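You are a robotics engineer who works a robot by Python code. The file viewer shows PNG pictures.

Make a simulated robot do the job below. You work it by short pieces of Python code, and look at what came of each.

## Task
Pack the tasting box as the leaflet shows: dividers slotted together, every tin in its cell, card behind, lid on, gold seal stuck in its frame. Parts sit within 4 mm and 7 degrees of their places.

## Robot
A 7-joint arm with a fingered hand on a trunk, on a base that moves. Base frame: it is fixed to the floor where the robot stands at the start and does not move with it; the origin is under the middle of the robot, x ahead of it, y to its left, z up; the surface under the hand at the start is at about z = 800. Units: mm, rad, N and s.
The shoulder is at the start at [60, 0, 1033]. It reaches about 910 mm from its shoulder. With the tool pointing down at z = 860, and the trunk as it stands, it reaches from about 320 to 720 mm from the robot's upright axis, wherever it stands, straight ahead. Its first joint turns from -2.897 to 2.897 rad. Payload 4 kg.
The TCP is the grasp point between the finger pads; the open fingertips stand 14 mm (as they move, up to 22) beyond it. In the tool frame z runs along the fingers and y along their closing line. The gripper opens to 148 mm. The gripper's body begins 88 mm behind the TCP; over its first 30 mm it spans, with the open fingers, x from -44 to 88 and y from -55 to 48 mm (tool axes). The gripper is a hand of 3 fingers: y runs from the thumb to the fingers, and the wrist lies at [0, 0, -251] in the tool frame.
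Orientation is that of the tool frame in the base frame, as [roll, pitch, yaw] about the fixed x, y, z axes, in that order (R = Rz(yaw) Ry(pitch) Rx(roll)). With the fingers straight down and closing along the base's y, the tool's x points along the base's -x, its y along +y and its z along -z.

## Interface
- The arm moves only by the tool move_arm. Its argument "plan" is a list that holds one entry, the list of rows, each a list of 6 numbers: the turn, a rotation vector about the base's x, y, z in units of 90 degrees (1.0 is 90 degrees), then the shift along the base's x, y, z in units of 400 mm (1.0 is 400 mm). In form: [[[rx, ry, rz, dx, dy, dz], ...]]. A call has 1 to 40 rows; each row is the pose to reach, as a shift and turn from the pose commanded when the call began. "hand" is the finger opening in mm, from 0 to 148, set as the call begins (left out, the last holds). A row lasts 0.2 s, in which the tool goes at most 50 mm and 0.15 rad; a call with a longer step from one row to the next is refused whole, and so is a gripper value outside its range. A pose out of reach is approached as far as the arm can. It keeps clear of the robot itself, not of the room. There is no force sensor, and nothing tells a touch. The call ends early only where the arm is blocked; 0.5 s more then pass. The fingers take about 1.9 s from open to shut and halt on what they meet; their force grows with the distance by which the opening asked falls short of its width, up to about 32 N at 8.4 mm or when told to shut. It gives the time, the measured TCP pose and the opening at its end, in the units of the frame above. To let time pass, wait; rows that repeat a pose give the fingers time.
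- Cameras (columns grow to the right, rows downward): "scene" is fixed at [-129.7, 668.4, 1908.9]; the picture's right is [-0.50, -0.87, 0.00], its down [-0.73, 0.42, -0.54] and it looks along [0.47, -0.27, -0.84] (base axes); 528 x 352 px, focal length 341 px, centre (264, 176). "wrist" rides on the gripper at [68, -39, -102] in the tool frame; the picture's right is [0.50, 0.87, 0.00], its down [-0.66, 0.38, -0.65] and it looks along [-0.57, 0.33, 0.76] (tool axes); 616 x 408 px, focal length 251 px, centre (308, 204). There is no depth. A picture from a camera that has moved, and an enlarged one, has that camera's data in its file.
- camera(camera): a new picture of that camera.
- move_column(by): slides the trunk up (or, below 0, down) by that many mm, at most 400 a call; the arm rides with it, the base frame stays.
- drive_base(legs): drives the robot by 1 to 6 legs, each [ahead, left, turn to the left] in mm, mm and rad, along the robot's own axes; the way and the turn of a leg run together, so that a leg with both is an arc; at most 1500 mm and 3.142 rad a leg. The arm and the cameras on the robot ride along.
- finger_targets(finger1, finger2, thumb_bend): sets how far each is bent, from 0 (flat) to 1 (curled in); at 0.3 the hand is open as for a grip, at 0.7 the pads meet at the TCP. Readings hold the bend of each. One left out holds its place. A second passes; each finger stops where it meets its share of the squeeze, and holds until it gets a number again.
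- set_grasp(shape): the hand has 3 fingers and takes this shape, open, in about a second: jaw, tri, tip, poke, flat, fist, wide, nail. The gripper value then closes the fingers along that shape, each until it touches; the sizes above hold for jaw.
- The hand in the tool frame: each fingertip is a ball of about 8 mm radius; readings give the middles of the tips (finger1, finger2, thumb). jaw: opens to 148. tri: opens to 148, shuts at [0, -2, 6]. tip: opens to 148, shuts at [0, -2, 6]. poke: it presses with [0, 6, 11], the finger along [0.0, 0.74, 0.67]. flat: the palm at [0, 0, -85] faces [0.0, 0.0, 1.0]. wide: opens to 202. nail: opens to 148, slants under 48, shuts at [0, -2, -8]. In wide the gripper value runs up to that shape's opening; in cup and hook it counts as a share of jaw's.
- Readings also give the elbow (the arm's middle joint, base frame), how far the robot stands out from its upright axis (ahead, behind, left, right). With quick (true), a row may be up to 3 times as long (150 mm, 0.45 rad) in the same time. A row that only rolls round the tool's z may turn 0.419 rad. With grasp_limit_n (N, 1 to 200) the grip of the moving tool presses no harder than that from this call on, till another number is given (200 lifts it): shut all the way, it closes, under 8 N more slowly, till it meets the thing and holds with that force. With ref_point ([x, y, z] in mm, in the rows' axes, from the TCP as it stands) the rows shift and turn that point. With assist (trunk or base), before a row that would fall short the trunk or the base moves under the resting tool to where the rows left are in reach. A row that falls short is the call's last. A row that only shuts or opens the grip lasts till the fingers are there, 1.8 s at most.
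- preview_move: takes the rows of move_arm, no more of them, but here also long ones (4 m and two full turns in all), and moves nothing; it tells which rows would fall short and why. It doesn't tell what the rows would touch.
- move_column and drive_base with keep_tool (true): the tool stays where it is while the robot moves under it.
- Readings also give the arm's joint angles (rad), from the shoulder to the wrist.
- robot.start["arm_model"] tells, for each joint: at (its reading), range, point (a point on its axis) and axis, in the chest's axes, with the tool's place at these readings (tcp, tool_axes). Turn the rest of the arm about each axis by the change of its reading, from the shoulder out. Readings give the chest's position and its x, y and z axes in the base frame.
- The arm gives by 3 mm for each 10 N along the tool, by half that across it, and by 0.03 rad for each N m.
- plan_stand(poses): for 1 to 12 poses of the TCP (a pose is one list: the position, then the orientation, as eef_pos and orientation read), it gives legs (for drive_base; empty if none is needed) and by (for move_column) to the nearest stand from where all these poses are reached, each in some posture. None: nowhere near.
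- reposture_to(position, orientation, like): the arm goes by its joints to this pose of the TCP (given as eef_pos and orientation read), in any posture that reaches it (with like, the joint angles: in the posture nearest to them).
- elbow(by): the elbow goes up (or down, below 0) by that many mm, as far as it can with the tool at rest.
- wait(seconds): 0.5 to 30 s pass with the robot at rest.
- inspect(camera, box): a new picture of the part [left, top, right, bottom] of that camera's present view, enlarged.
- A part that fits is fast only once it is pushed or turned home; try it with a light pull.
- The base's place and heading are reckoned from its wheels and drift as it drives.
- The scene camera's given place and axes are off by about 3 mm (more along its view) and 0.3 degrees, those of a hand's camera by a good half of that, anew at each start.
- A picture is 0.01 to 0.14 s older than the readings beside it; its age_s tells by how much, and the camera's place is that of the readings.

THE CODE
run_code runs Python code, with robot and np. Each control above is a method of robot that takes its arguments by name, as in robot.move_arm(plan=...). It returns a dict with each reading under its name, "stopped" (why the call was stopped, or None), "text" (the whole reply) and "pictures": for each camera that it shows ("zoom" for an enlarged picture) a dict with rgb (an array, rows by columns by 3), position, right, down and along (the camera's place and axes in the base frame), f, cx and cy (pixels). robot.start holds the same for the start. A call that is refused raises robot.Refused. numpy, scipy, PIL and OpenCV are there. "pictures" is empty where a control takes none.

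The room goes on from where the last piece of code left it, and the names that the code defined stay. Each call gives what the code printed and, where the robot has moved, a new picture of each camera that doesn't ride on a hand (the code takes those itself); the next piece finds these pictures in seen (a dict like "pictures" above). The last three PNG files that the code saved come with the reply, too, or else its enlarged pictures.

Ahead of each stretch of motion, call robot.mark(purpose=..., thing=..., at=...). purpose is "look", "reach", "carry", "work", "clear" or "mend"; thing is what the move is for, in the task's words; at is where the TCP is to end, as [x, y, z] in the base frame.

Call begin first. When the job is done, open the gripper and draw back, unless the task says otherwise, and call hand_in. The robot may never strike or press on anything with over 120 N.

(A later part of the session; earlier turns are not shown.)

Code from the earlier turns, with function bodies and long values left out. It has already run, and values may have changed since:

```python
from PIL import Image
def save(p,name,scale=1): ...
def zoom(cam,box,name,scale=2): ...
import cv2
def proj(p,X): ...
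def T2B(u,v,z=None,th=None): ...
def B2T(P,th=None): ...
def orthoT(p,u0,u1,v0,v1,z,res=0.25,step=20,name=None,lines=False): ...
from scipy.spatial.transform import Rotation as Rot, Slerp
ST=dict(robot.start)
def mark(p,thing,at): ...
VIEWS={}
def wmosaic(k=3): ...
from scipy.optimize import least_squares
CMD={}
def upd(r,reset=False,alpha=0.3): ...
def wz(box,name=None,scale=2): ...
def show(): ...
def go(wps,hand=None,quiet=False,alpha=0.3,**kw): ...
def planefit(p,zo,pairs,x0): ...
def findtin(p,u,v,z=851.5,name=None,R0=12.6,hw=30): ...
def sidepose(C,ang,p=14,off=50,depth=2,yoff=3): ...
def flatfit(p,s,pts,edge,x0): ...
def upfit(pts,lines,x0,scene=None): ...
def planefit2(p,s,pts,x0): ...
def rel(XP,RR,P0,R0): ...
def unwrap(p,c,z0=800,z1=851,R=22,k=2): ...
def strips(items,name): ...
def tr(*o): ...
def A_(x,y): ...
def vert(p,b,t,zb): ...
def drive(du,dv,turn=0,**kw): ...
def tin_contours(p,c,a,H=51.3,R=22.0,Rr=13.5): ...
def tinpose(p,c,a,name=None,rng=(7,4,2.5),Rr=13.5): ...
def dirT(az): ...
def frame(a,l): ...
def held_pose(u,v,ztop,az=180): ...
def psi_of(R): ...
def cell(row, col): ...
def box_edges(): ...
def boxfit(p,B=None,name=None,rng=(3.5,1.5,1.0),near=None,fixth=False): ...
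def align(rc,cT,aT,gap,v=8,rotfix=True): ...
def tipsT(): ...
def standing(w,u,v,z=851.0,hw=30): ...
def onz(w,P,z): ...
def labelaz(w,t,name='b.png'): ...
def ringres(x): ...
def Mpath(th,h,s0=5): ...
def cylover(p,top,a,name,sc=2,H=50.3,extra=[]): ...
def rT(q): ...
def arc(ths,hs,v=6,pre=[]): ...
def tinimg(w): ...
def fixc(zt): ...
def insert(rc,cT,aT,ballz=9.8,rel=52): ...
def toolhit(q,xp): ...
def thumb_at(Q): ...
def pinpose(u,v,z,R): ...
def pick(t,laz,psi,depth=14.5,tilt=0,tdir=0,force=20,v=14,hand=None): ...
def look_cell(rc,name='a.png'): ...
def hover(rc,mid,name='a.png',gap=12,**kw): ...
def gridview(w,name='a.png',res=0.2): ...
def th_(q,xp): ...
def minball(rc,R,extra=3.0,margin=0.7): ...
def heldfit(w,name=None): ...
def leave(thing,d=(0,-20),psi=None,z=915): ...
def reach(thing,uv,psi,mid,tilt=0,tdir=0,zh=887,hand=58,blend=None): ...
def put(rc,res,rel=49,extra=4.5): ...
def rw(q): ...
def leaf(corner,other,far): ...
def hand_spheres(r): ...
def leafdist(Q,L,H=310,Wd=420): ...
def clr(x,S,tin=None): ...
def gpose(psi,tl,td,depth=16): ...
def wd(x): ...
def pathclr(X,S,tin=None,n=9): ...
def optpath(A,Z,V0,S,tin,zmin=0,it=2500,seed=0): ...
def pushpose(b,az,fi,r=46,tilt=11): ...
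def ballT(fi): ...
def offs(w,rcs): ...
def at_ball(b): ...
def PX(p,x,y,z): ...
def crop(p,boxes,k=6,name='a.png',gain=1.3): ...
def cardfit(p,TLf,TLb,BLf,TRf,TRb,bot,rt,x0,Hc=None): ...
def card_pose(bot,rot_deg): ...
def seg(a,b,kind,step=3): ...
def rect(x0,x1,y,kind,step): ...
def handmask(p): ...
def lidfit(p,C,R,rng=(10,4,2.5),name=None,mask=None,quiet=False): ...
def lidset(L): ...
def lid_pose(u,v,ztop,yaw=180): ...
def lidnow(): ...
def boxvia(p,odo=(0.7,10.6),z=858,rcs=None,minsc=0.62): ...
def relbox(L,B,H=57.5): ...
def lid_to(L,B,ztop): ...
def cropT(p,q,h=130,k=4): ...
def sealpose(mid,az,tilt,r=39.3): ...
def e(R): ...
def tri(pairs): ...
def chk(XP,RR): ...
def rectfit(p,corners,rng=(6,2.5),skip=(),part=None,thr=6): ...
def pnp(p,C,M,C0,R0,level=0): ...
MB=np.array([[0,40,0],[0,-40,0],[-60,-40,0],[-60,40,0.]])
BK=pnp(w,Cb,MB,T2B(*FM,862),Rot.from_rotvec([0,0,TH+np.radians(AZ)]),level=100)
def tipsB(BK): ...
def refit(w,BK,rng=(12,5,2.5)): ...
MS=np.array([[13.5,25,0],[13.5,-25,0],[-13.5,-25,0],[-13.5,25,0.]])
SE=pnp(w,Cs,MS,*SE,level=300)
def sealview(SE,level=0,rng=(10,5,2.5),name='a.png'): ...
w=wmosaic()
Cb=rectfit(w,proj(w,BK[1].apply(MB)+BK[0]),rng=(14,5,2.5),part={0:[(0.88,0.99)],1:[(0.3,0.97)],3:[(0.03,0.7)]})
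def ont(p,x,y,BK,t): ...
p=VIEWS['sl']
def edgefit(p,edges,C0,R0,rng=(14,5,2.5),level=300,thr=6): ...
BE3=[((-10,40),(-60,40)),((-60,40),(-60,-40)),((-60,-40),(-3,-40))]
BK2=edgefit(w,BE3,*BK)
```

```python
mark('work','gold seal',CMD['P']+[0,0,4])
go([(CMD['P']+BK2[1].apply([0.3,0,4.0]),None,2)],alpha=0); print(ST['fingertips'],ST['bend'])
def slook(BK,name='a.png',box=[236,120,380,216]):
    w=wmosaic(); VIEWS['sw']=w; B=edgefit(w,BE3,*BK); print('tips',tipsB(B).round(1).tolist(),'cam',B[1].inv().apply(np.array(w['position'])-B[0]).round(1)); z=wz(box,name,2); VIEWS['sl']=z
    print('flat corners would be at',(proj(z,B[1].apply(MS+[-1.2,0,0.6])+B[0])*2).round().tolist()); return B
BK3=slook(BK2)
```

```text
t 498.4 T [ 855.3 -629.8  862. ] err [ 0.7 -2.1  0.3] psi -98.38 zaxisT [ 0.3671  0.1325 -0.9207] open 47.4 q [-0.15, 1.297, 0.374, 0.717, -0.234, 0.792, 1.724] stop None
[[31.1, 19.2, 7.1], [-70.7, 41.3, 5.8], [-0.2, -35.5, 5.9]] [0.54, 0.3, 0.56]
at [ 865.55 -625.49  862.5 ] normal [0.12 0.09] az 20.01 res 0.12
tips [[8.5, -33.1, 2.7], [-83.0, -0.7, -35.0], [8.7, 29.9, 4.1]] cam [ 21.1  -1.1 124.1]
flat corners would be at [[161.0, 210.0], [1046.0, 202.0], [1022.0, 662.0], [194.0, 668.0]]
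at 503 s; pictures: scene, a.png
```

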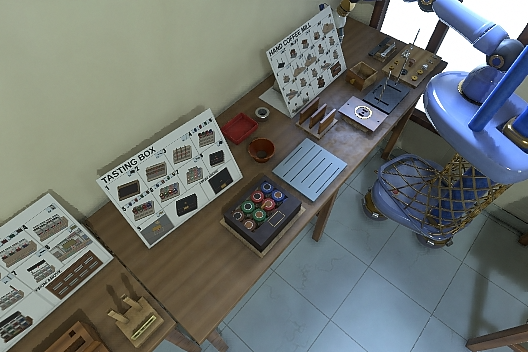

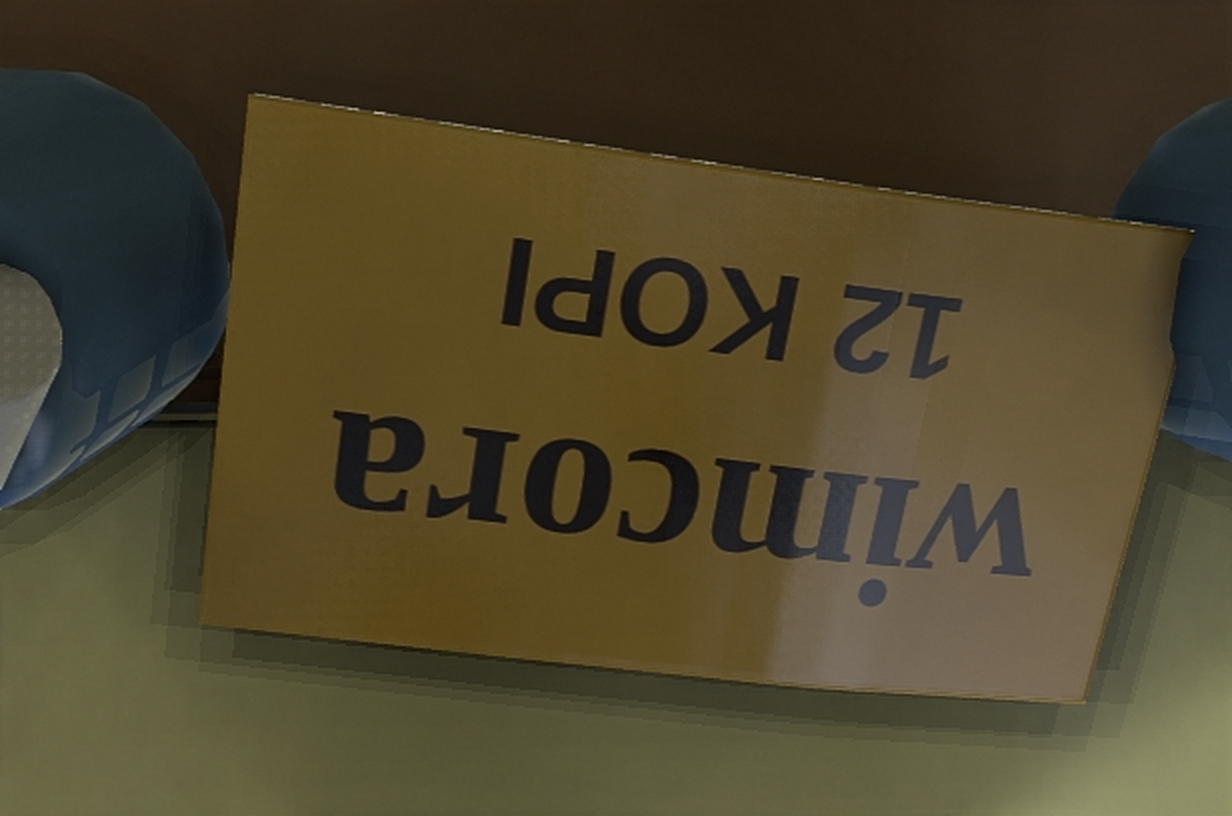

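```python
z=wz([236,120,380,216],'a.png',2); r=robot.camera(camera='wrist'); print(r['text'][:900])
p=VIEWS['sl']
C=np.array([(250,95),(1194,230),(1086,702),(201,624)])/2
S_=pnp(p,C,MS,BK3[0]+[0,0,8],BK3[1],level=0); print(BK3[1].inv().apply(S_[0]-BK3[0]).round(1),tipsB(S_).round(1))
w=wmosaic(); save(w,'b.png',1)
```

```text
taken
at [ 869.03 -629.82  874.29] normal [  1.06 -10.19] az 11.04 res 0.57
[ 1.8 -5.3 11.8] [[ 10.8 -27.7  -4.4]
 [-85.3 -16.6 -42.9]
 [  1.2  33.8 -14. ]]
at 503 s; pictures: a.png, b.png
```

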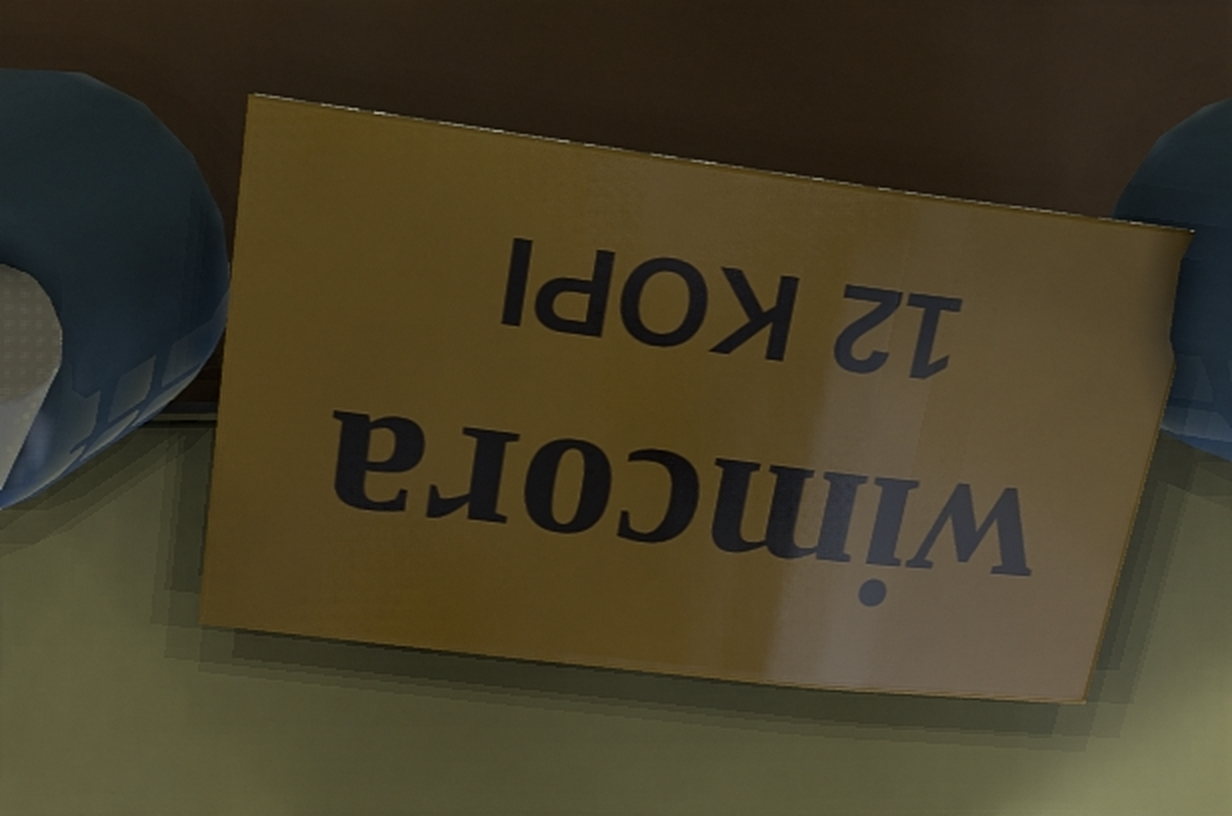

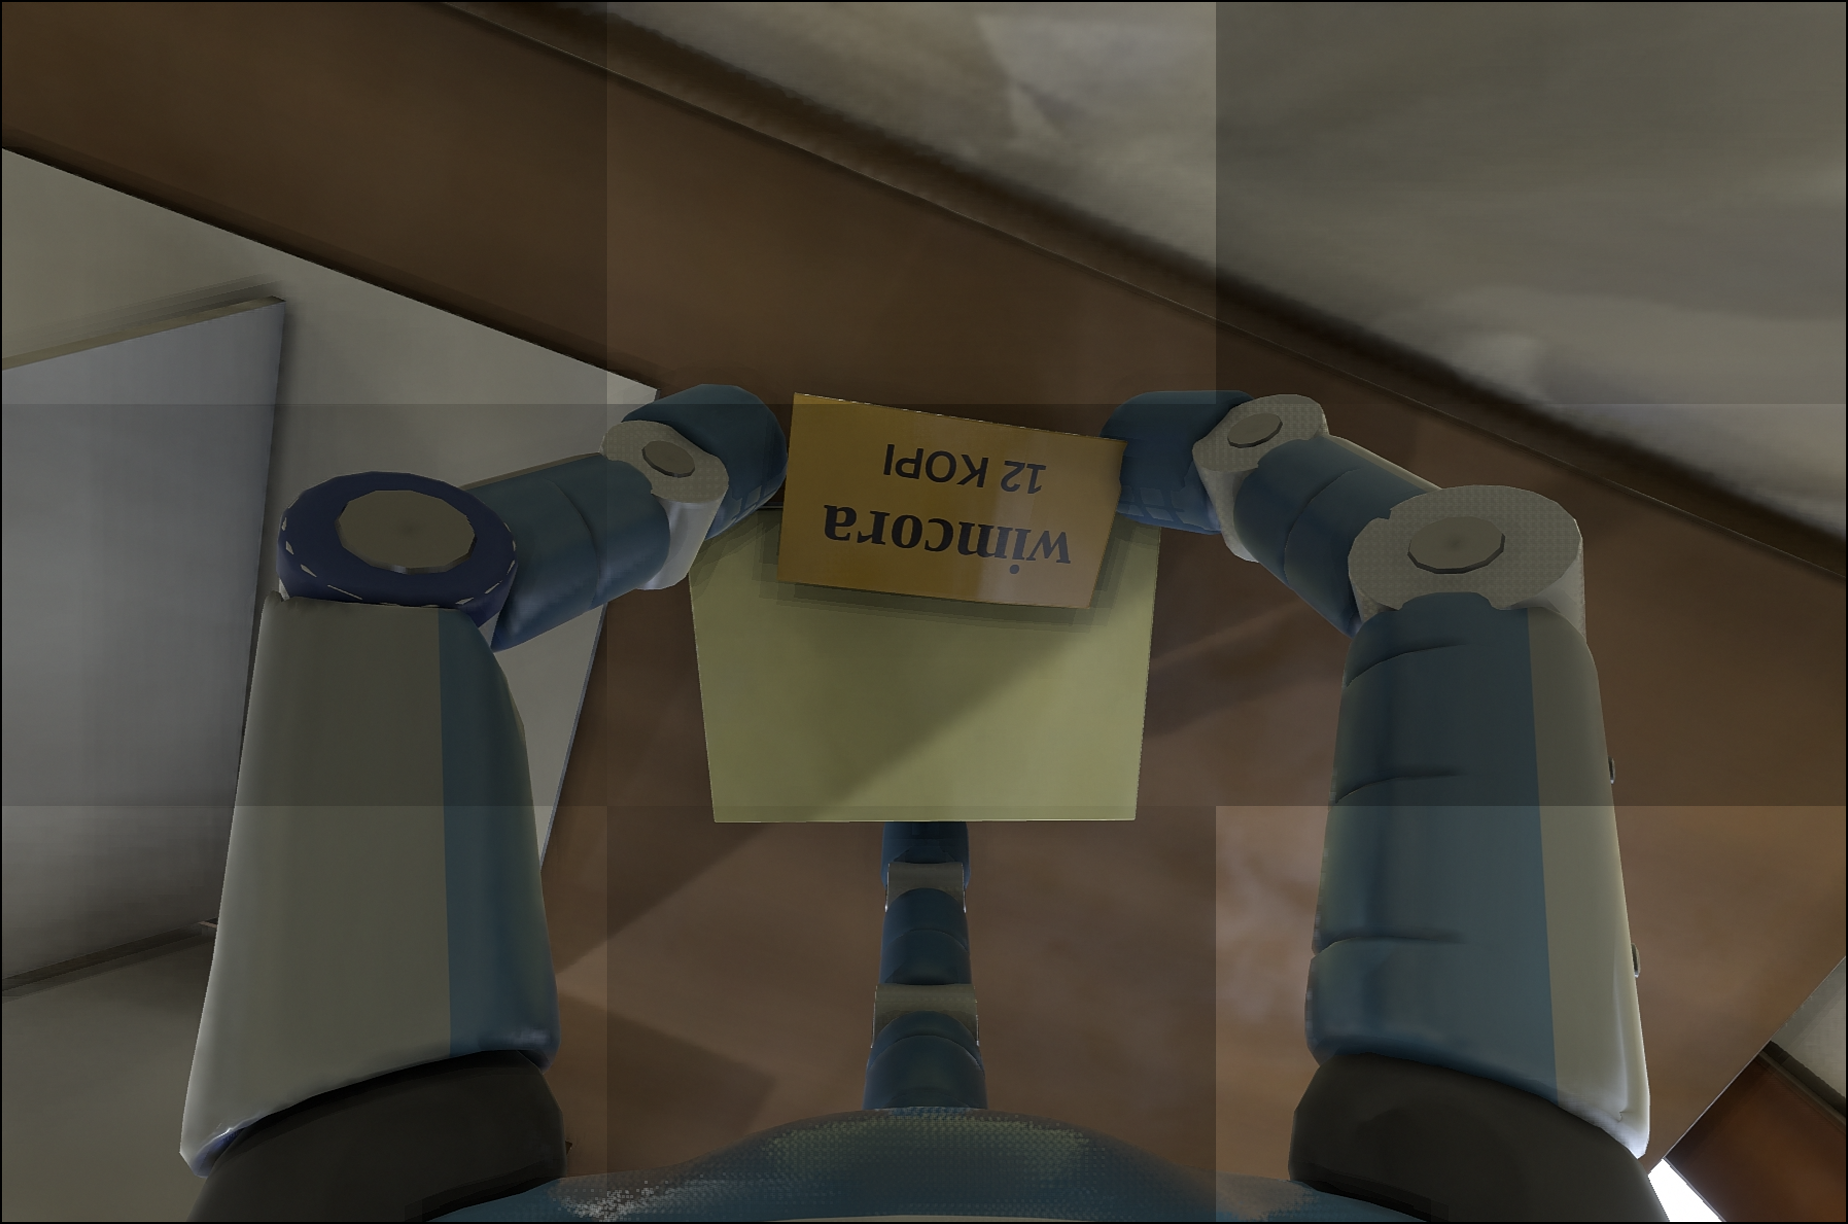

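```python
r=upd(robot.wait(seconds=0.5),alpha=0); print(r['text']); show()
w=wmosaic(); B=edgefit(w,BE3,*BK3); print('tips',tipsB(B).round(1).tolist())
z=wz([250,120,385,210],'a.png',2); VIEWS['sl2']=z
zr=wz([335,125,410,175],'b.png',2); zl=wz([225,120,300,170],'c.png',2)
```

```text
time: 503.7
eef_pos: [1014.1, -316.0, 862.7]
orientation: [-2.93, -0.345, 0.111]
opening: 40.2
shape: fingers
bend: [0.57, 0.3, 0.56]
fingertips: [[29.1, 12.2, 6.5], [-70.7, 41.3, 5.8], [-0.2, -35.5, 5.9]]
joint angles: [-0.15, 1.297, 0.374, 0.719, -0.234, 0.792, 1.726]
elbow: [642.7, -483.6, 1190.1]
trunk travel left (down, up): [-563.0, 27.0]
robot x, y, heading: [257.3, -535.5, -0.026]
stands out: [809.0, 353.0, 340.0, 313.0]
chest position: [253.9, -537.7, 1127.3]
chest axes: [[0.9997, -0.023, -0.0002], [0.023, 0.9997, -0.0001], [0.0002, 0.0001, 1.0]]
t 503.7 T [ 855.5 -629.9  862.2] err [ 0.8 -2.2  0.6] psi -98.43 zaxisT [ 0.3692  0.1331 -0.9198] open 40.2 q [-0.15, 1.297, 0.374, 0.719, -0.234, 0.792, 1.726] stop None
at [ 865.35 -626.03  862.51] normal [0.05 0.13] az 19.94 res 0.18
tips [[10.4, -25.8, 4.2], [-82.6, -0.3, -34.9], [9.1, 30.2, 4.3]]
at 511 s; pictures: scene, a.png, b.png, c.png
```

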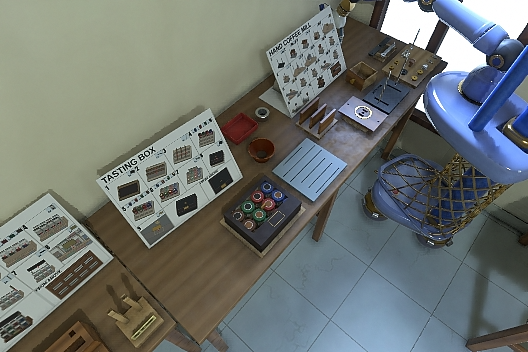

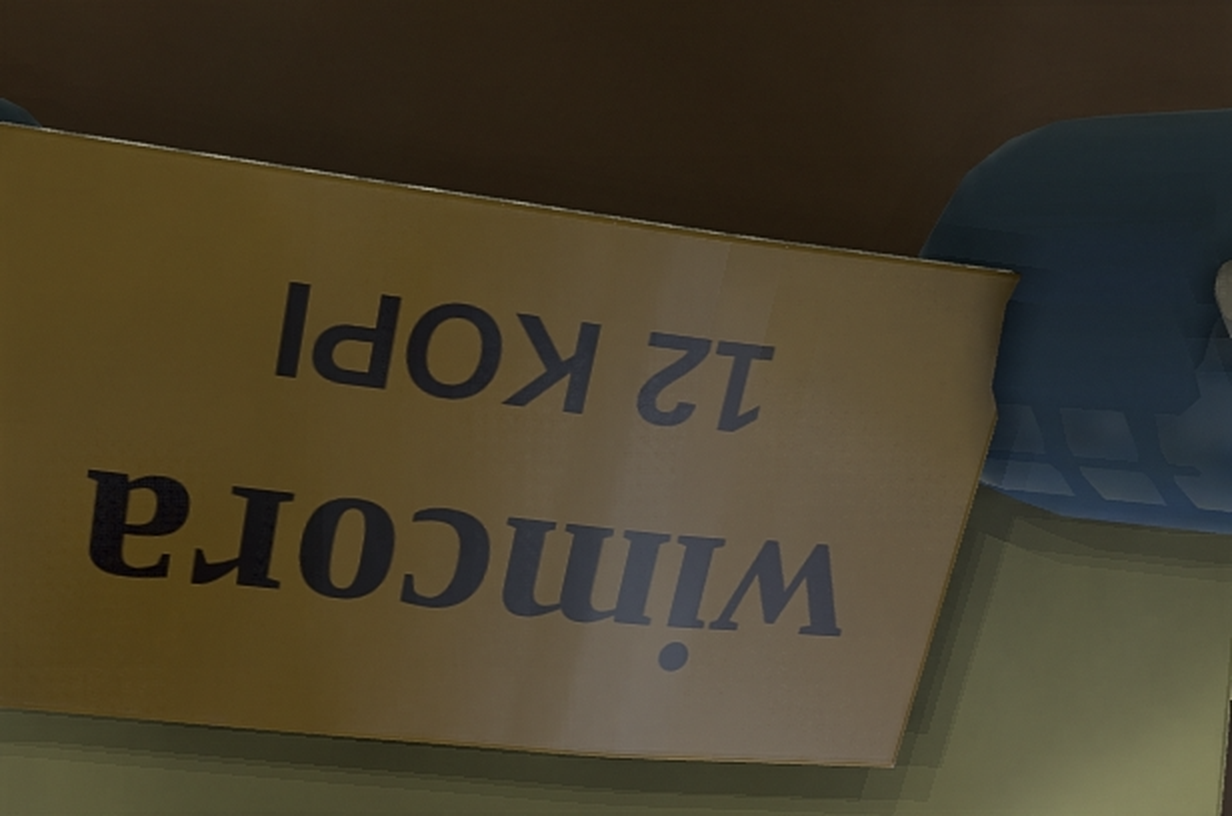

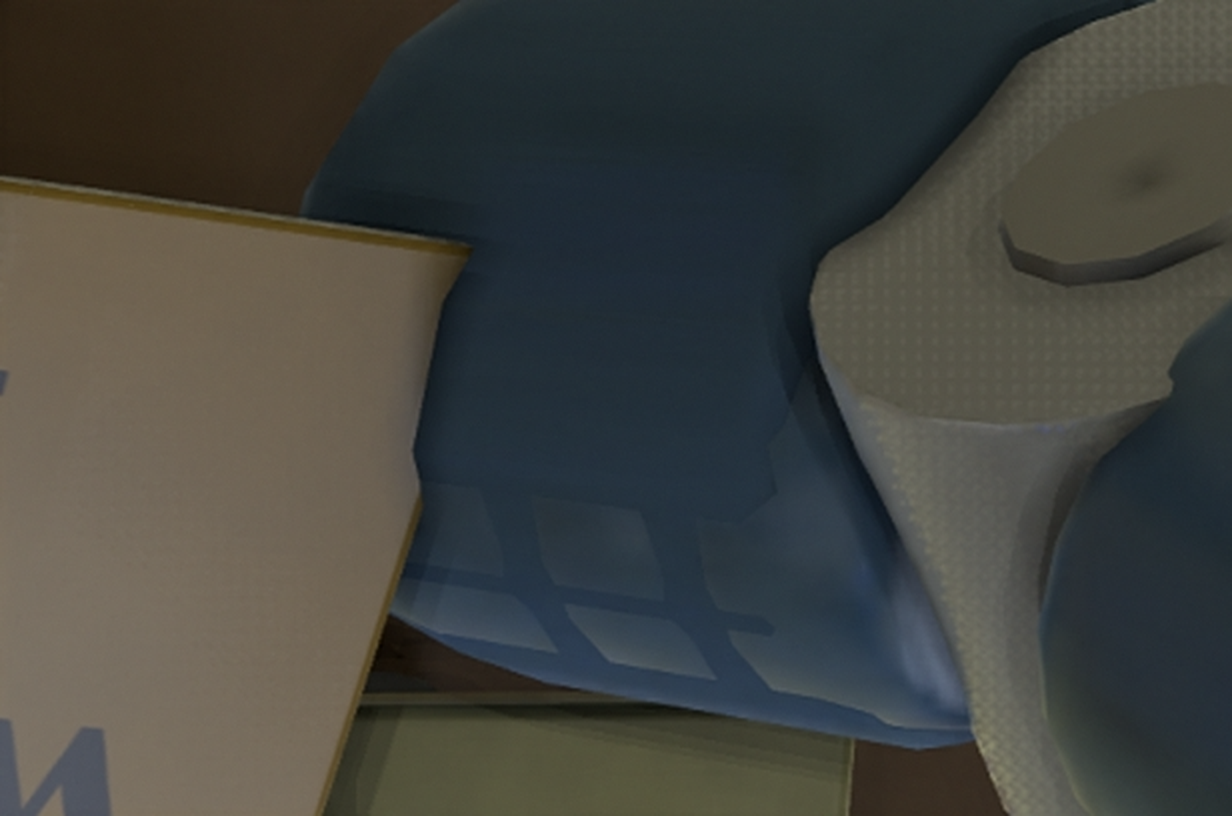

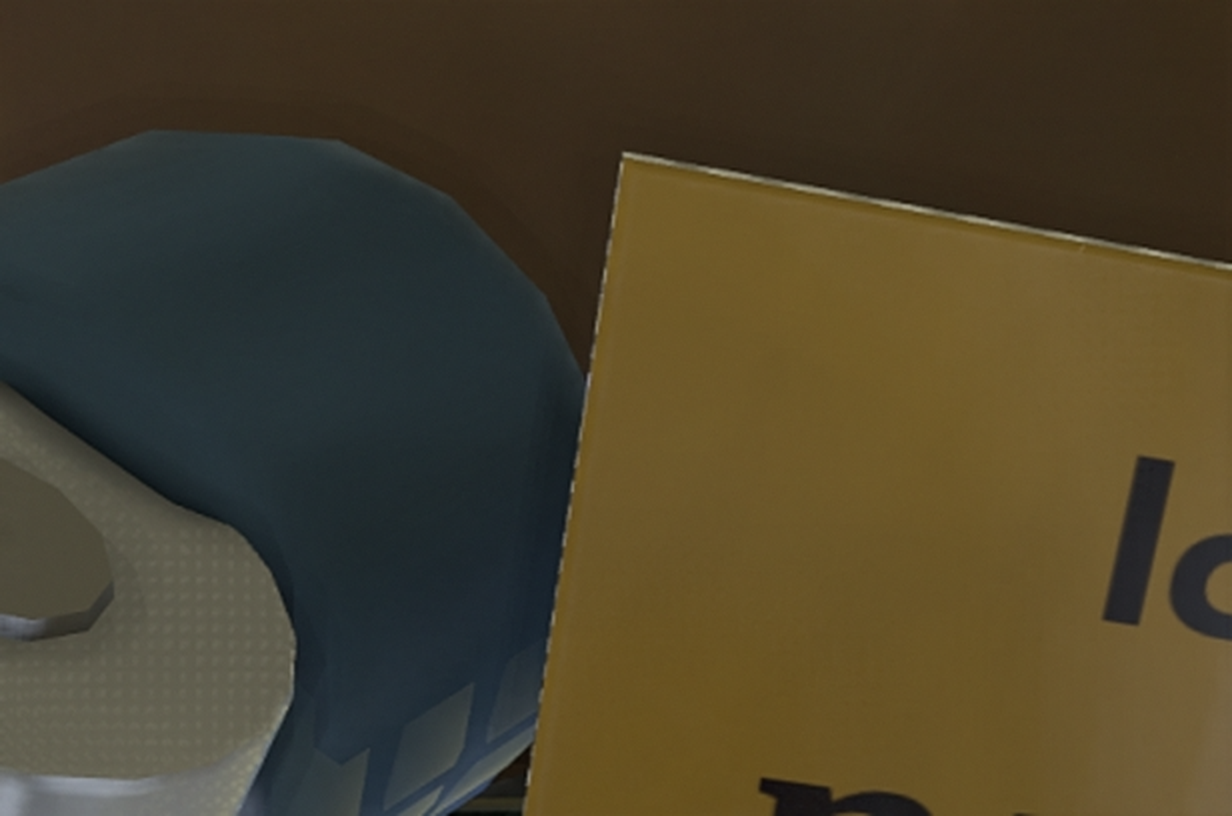

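```python
mark('carry','gold seal',CMD['P']+B[1].apply([-16,0,10]))
go([(CMD['P']+B[1].apply([0.5,0,8.5]),None,3),(CMD['P']+B[1].apply([-16,0,10]),None,5)],alpha=0,blend=2,acc=4); print(ST['fingertips'],ST['bend'])
ims=[]
for i in range(4):
    z=wz([226,110,390,219]); ims.append(np.asarray(z['rgb']).astype(np.uint8))
Image.fromarray(np.clip(np.vstack([np.hstack(ims[:2]),np.hstack(ims[2:])])*1.4,0,255).astype(np.uint8)).save('a.png'); VIEWS['sl3']=z
```

```text
t 513.8 T [ 840.1 -633.3  872.2] err [0.4 0.7 0.5] psi -98.37 zaxisT [ 0.37    0.1339 -0.9193] open 41.7 q [-0.119, 1.206, 0.368, 0.88, -0.229, 0.726, 1.737] stop None
[[30.5, 13.9, 6.0], [-70.7, 41.3, 5.8], [-0.2, -35.5, 5.9]] [0.57, 0.3, 0.56]
at 515 s; pictures: scene, a.png
```

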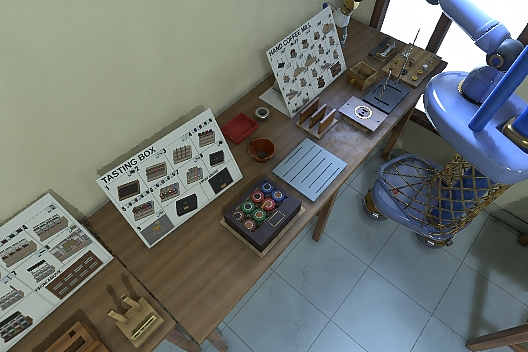

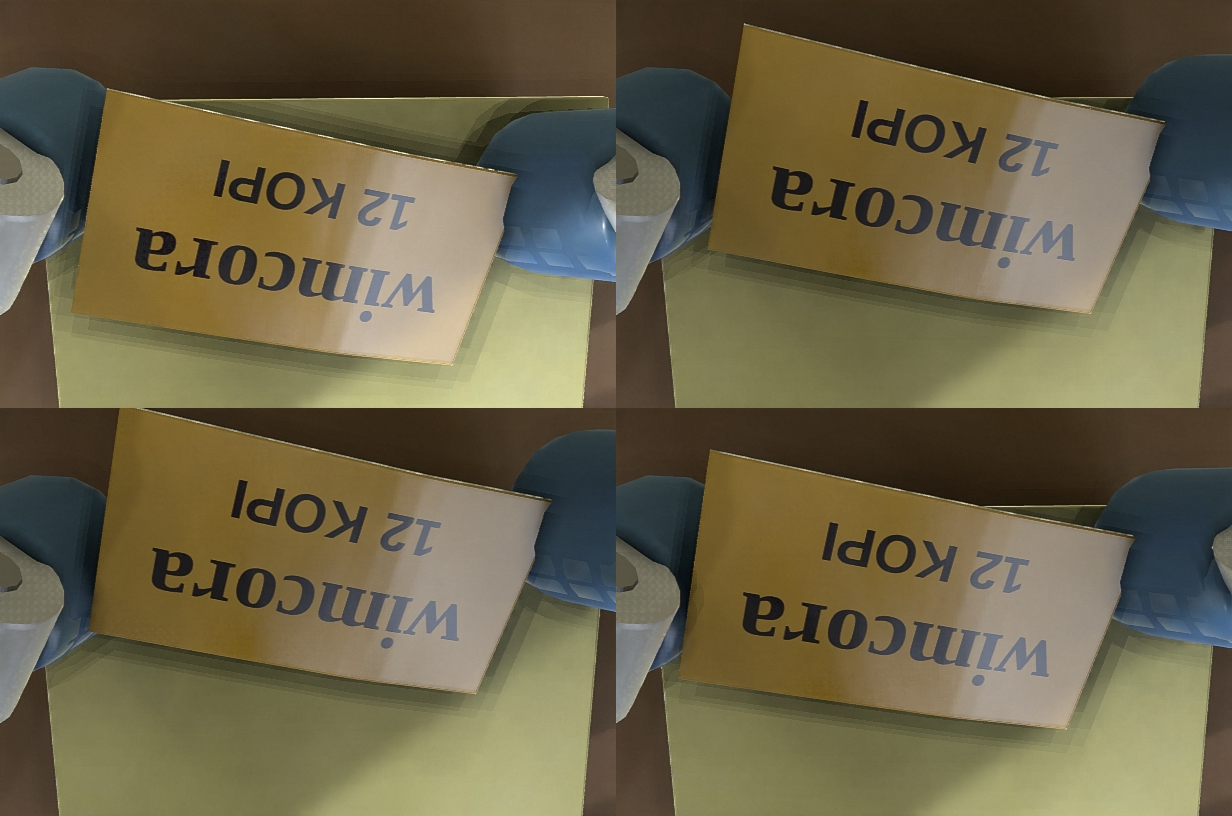

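```python
def burst(n=6,name='a.png',box=[216,100,400,222]):
    ims=[]
    for i in range(n):
        z=wz(box); ims.append(np.asarray(z['rgb']).astype(np.uint8))
    k=n//2; Image.fromarray(np.clip(np.vstack([np.hstack(ims[:k]),np.hstack(ims[k:])])*1.4,0,255).astype(np.uint8)).save(name); return z
mark('mend','gold seal',CMD['P'])
r=upd(robot.finger_targets(finger1=0.55),alpha=0); print(ST['time'],ST['fingertips'],ST['bend'],ST['opening'])
z=burst()
```

```text
516.5 [[30.4, 16.1, 5.1], [-70.7, 41.3, 5.8], [-0.2, -35.5, 5.9]] [0.56, 0.3, 0.56] 44.1
at 519 s; pictures: scene, a.png
```

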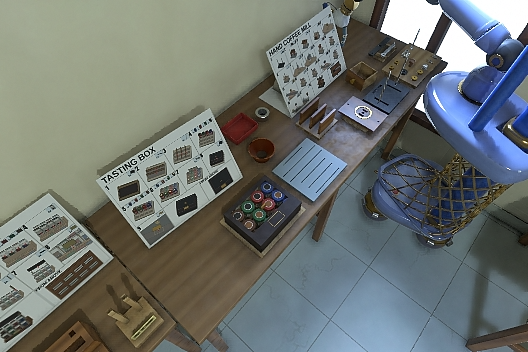

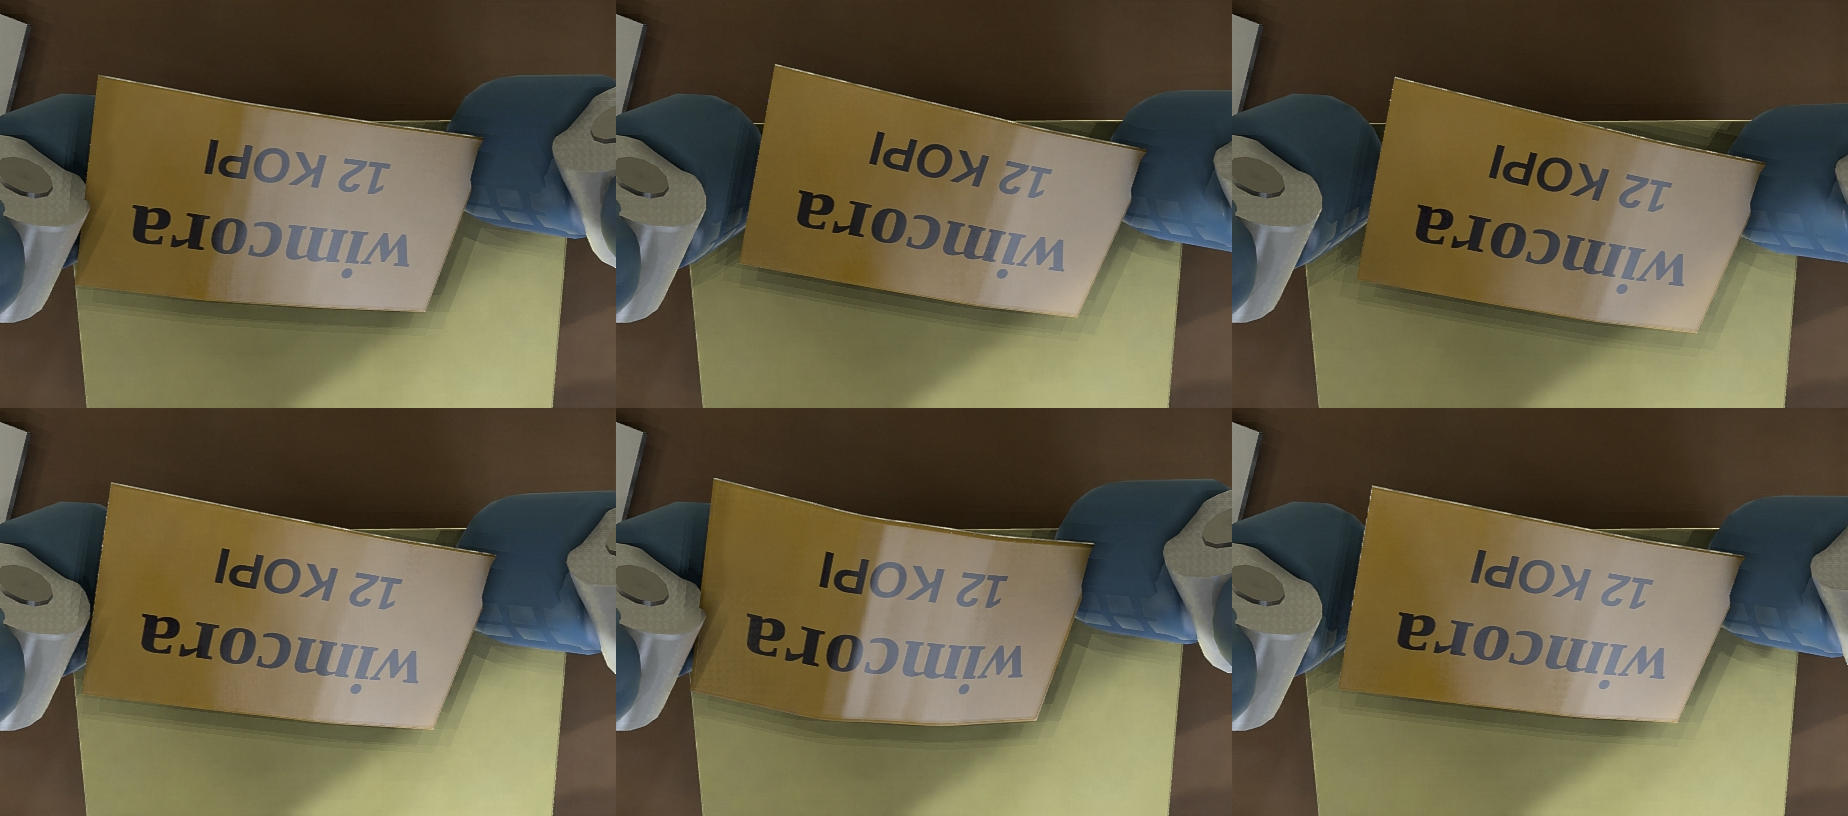

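```python
r=upd(robot.move_arm(plan=[[[0]*6]],grasp_limit_n=200),alpha=0); print(ST['time'],ST['fingertips'],ST['bend'],ST['opening'],ST['shape'])
z=burst()
```

```text
522.7 [[35.2, 14.3, 5.9], [-70.7, 41.3, 5.8], [-0.2, -35.5, 5.9]] [0.54, 0.3, 0.56] 44.5 fingers
at 524 s; pictures: scene, a.png
```

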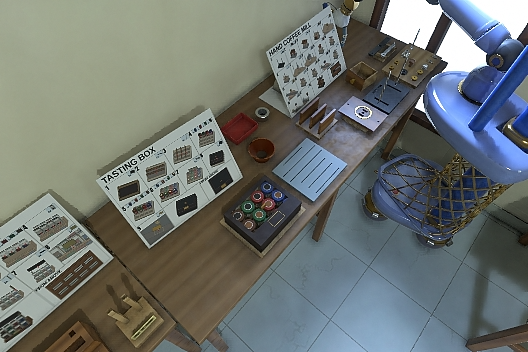

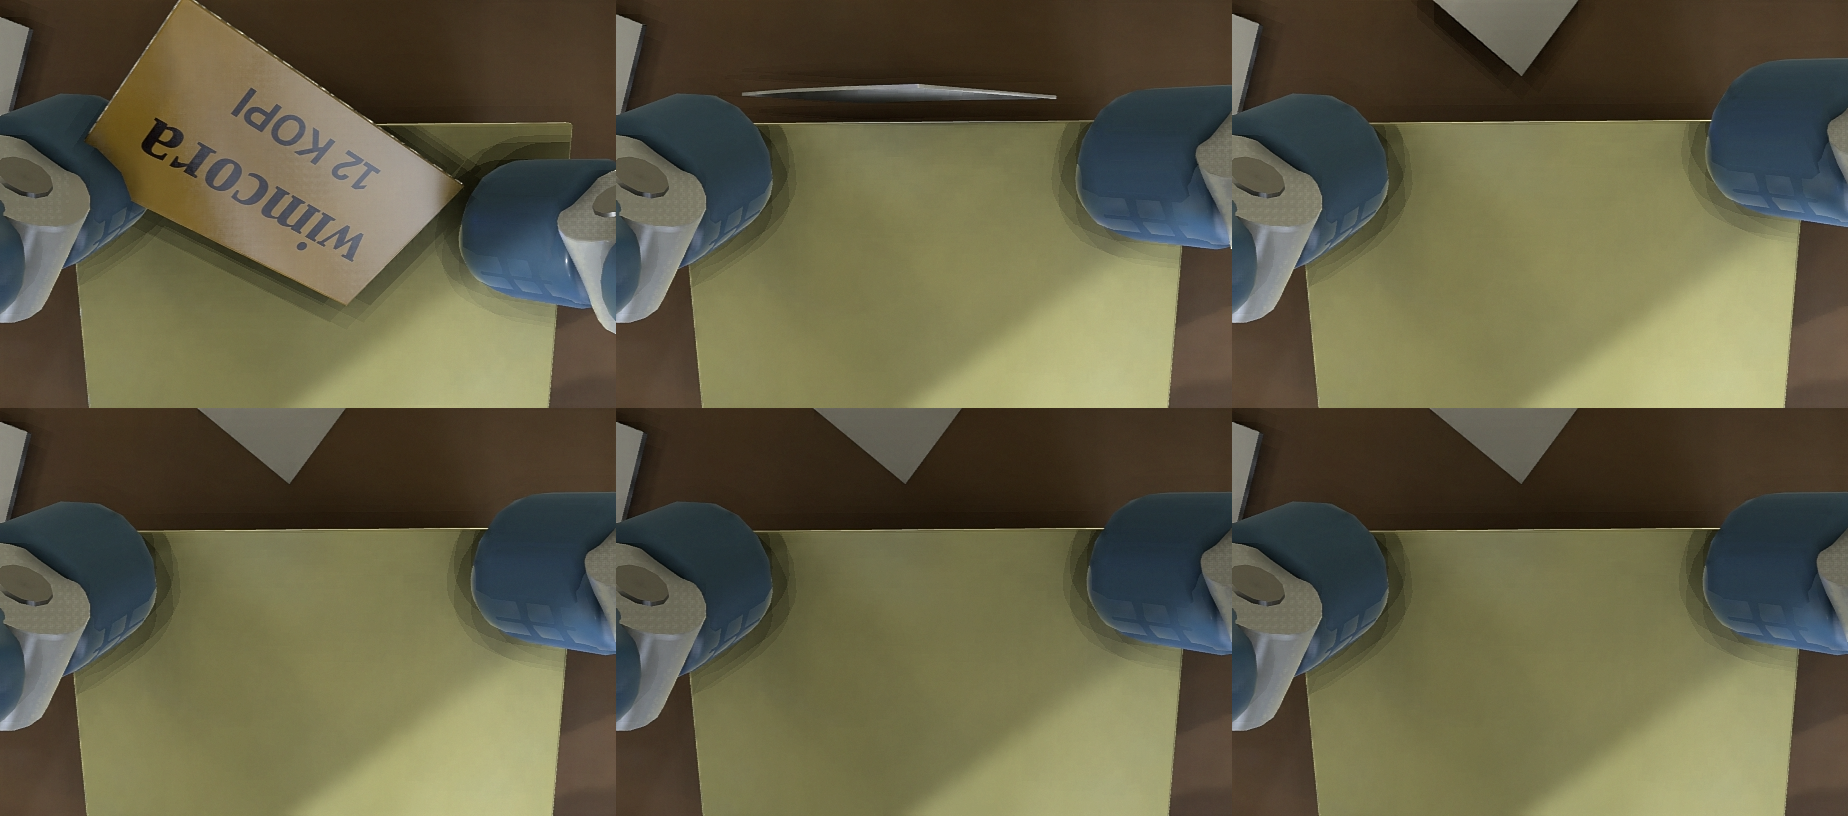

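```python
w=wmosaic(); VIEWS['f1']=w; save(w,'a.png',1); B=edgefit(w,BE3,*BK3); show()
_=orthoT(w,820,950,-700,-540,803,0.15,10,'b.png')
```

```text
at [ 864.98 -626.16  862.7 ] normal [0.11 0.11] az 20.03 res 0.16
t 522.7 T [ 840.1 -633.3  872.1] err [0.4 0.8 0.4] psi -98.37 zaxisT [ 0.3703  0.1339 -0.9192] open 44.5 q [-0.119, 1.208, 0.368, 0.878, -0.229, 0.726, 1.737] stop None
at 524 s; pictures: a.png, b.png
```

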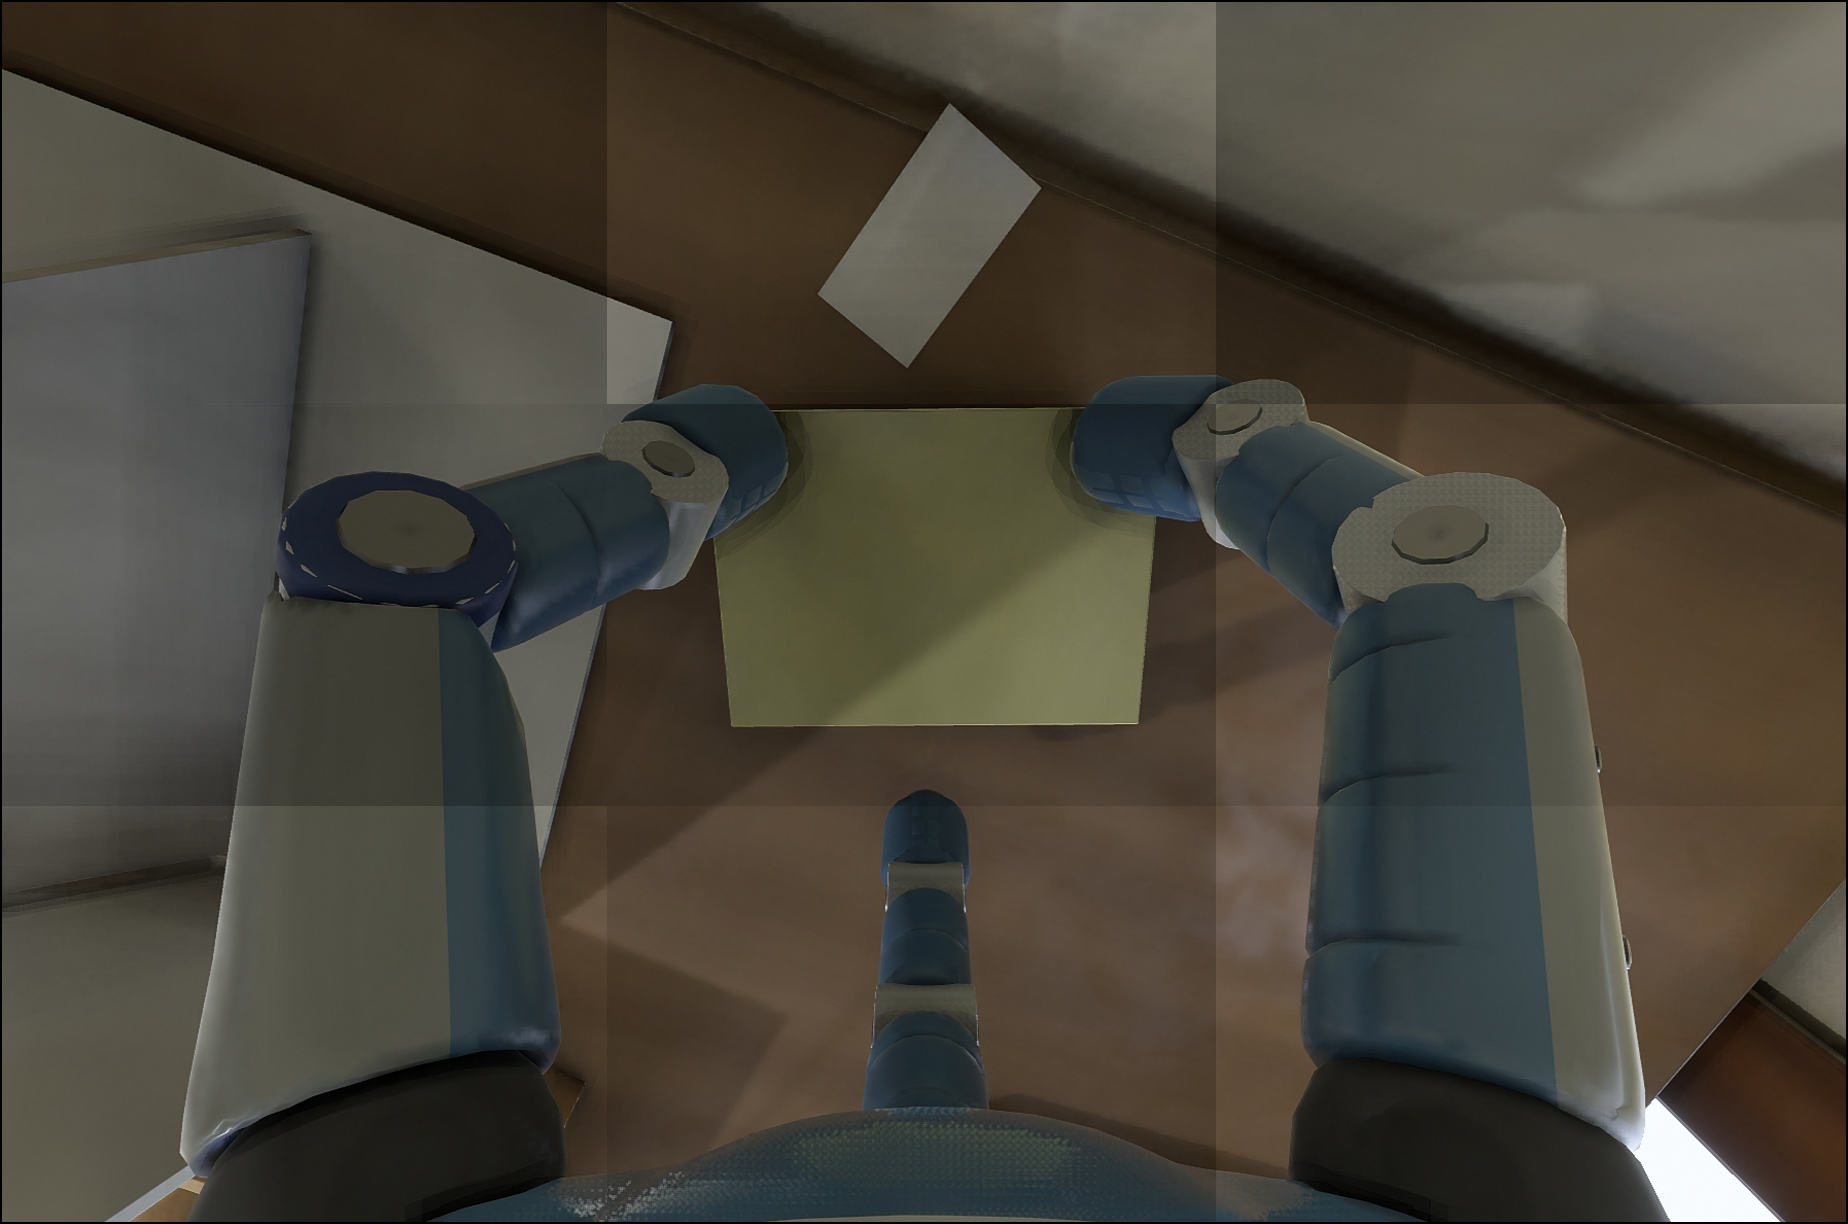

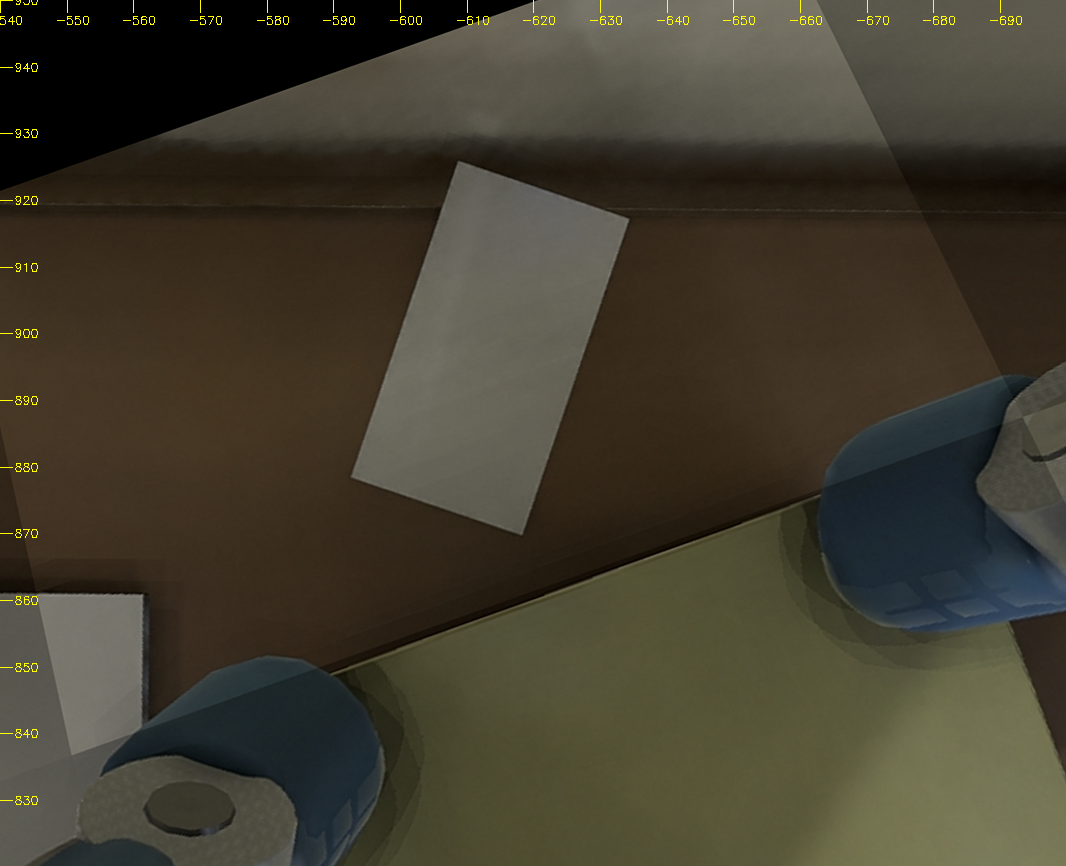

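```python
SEAL0=np.array([897.9,-613.5]); 
Zr=zoom('scene',[370,20,528,200],'a.png',3)
p=VIEWS['s1']
print('tray corner',PX(p,903,163,812).round(),'nuts',PX(p,784,117,822).round(),PX(p,665,172,822).round())
s=robot.camera(camera='scene')['pictures']['scene']
x,y,h=ST['robot x, y, heading']
# dome outline drawn at guessed heights
o=np.asarray(Zr['rgb']).astype(np.uint8); o=cv2.resize(o,None,fx=3,fy=3,interpolation=cv2.INTER_CUBIC)
st=B2T(np.array([x,y,0]))[:2]-np.array([5,24])
for z,col in ((966,(255,255,0)),(905,(0,255,0)),(850,(255,0,0))):
    for a in np.radians(np.arange(-110,111,4)):
        q=proj(Zr,T2B(st[0]+56+190*np.cos(a),st[1]-21+190*np.sin(a),z)[None])[0]*3; cv2.circle(o,tuple(q.round().astype(int)),3,col,-1)
Image.fromarray(o).save('a.png')
```

```text
tray corner [ 534. -654.  812.] nuts [ 503. -689.  822.] [ 503. -739.  822.]
at 524 s; pictures: a.png
```

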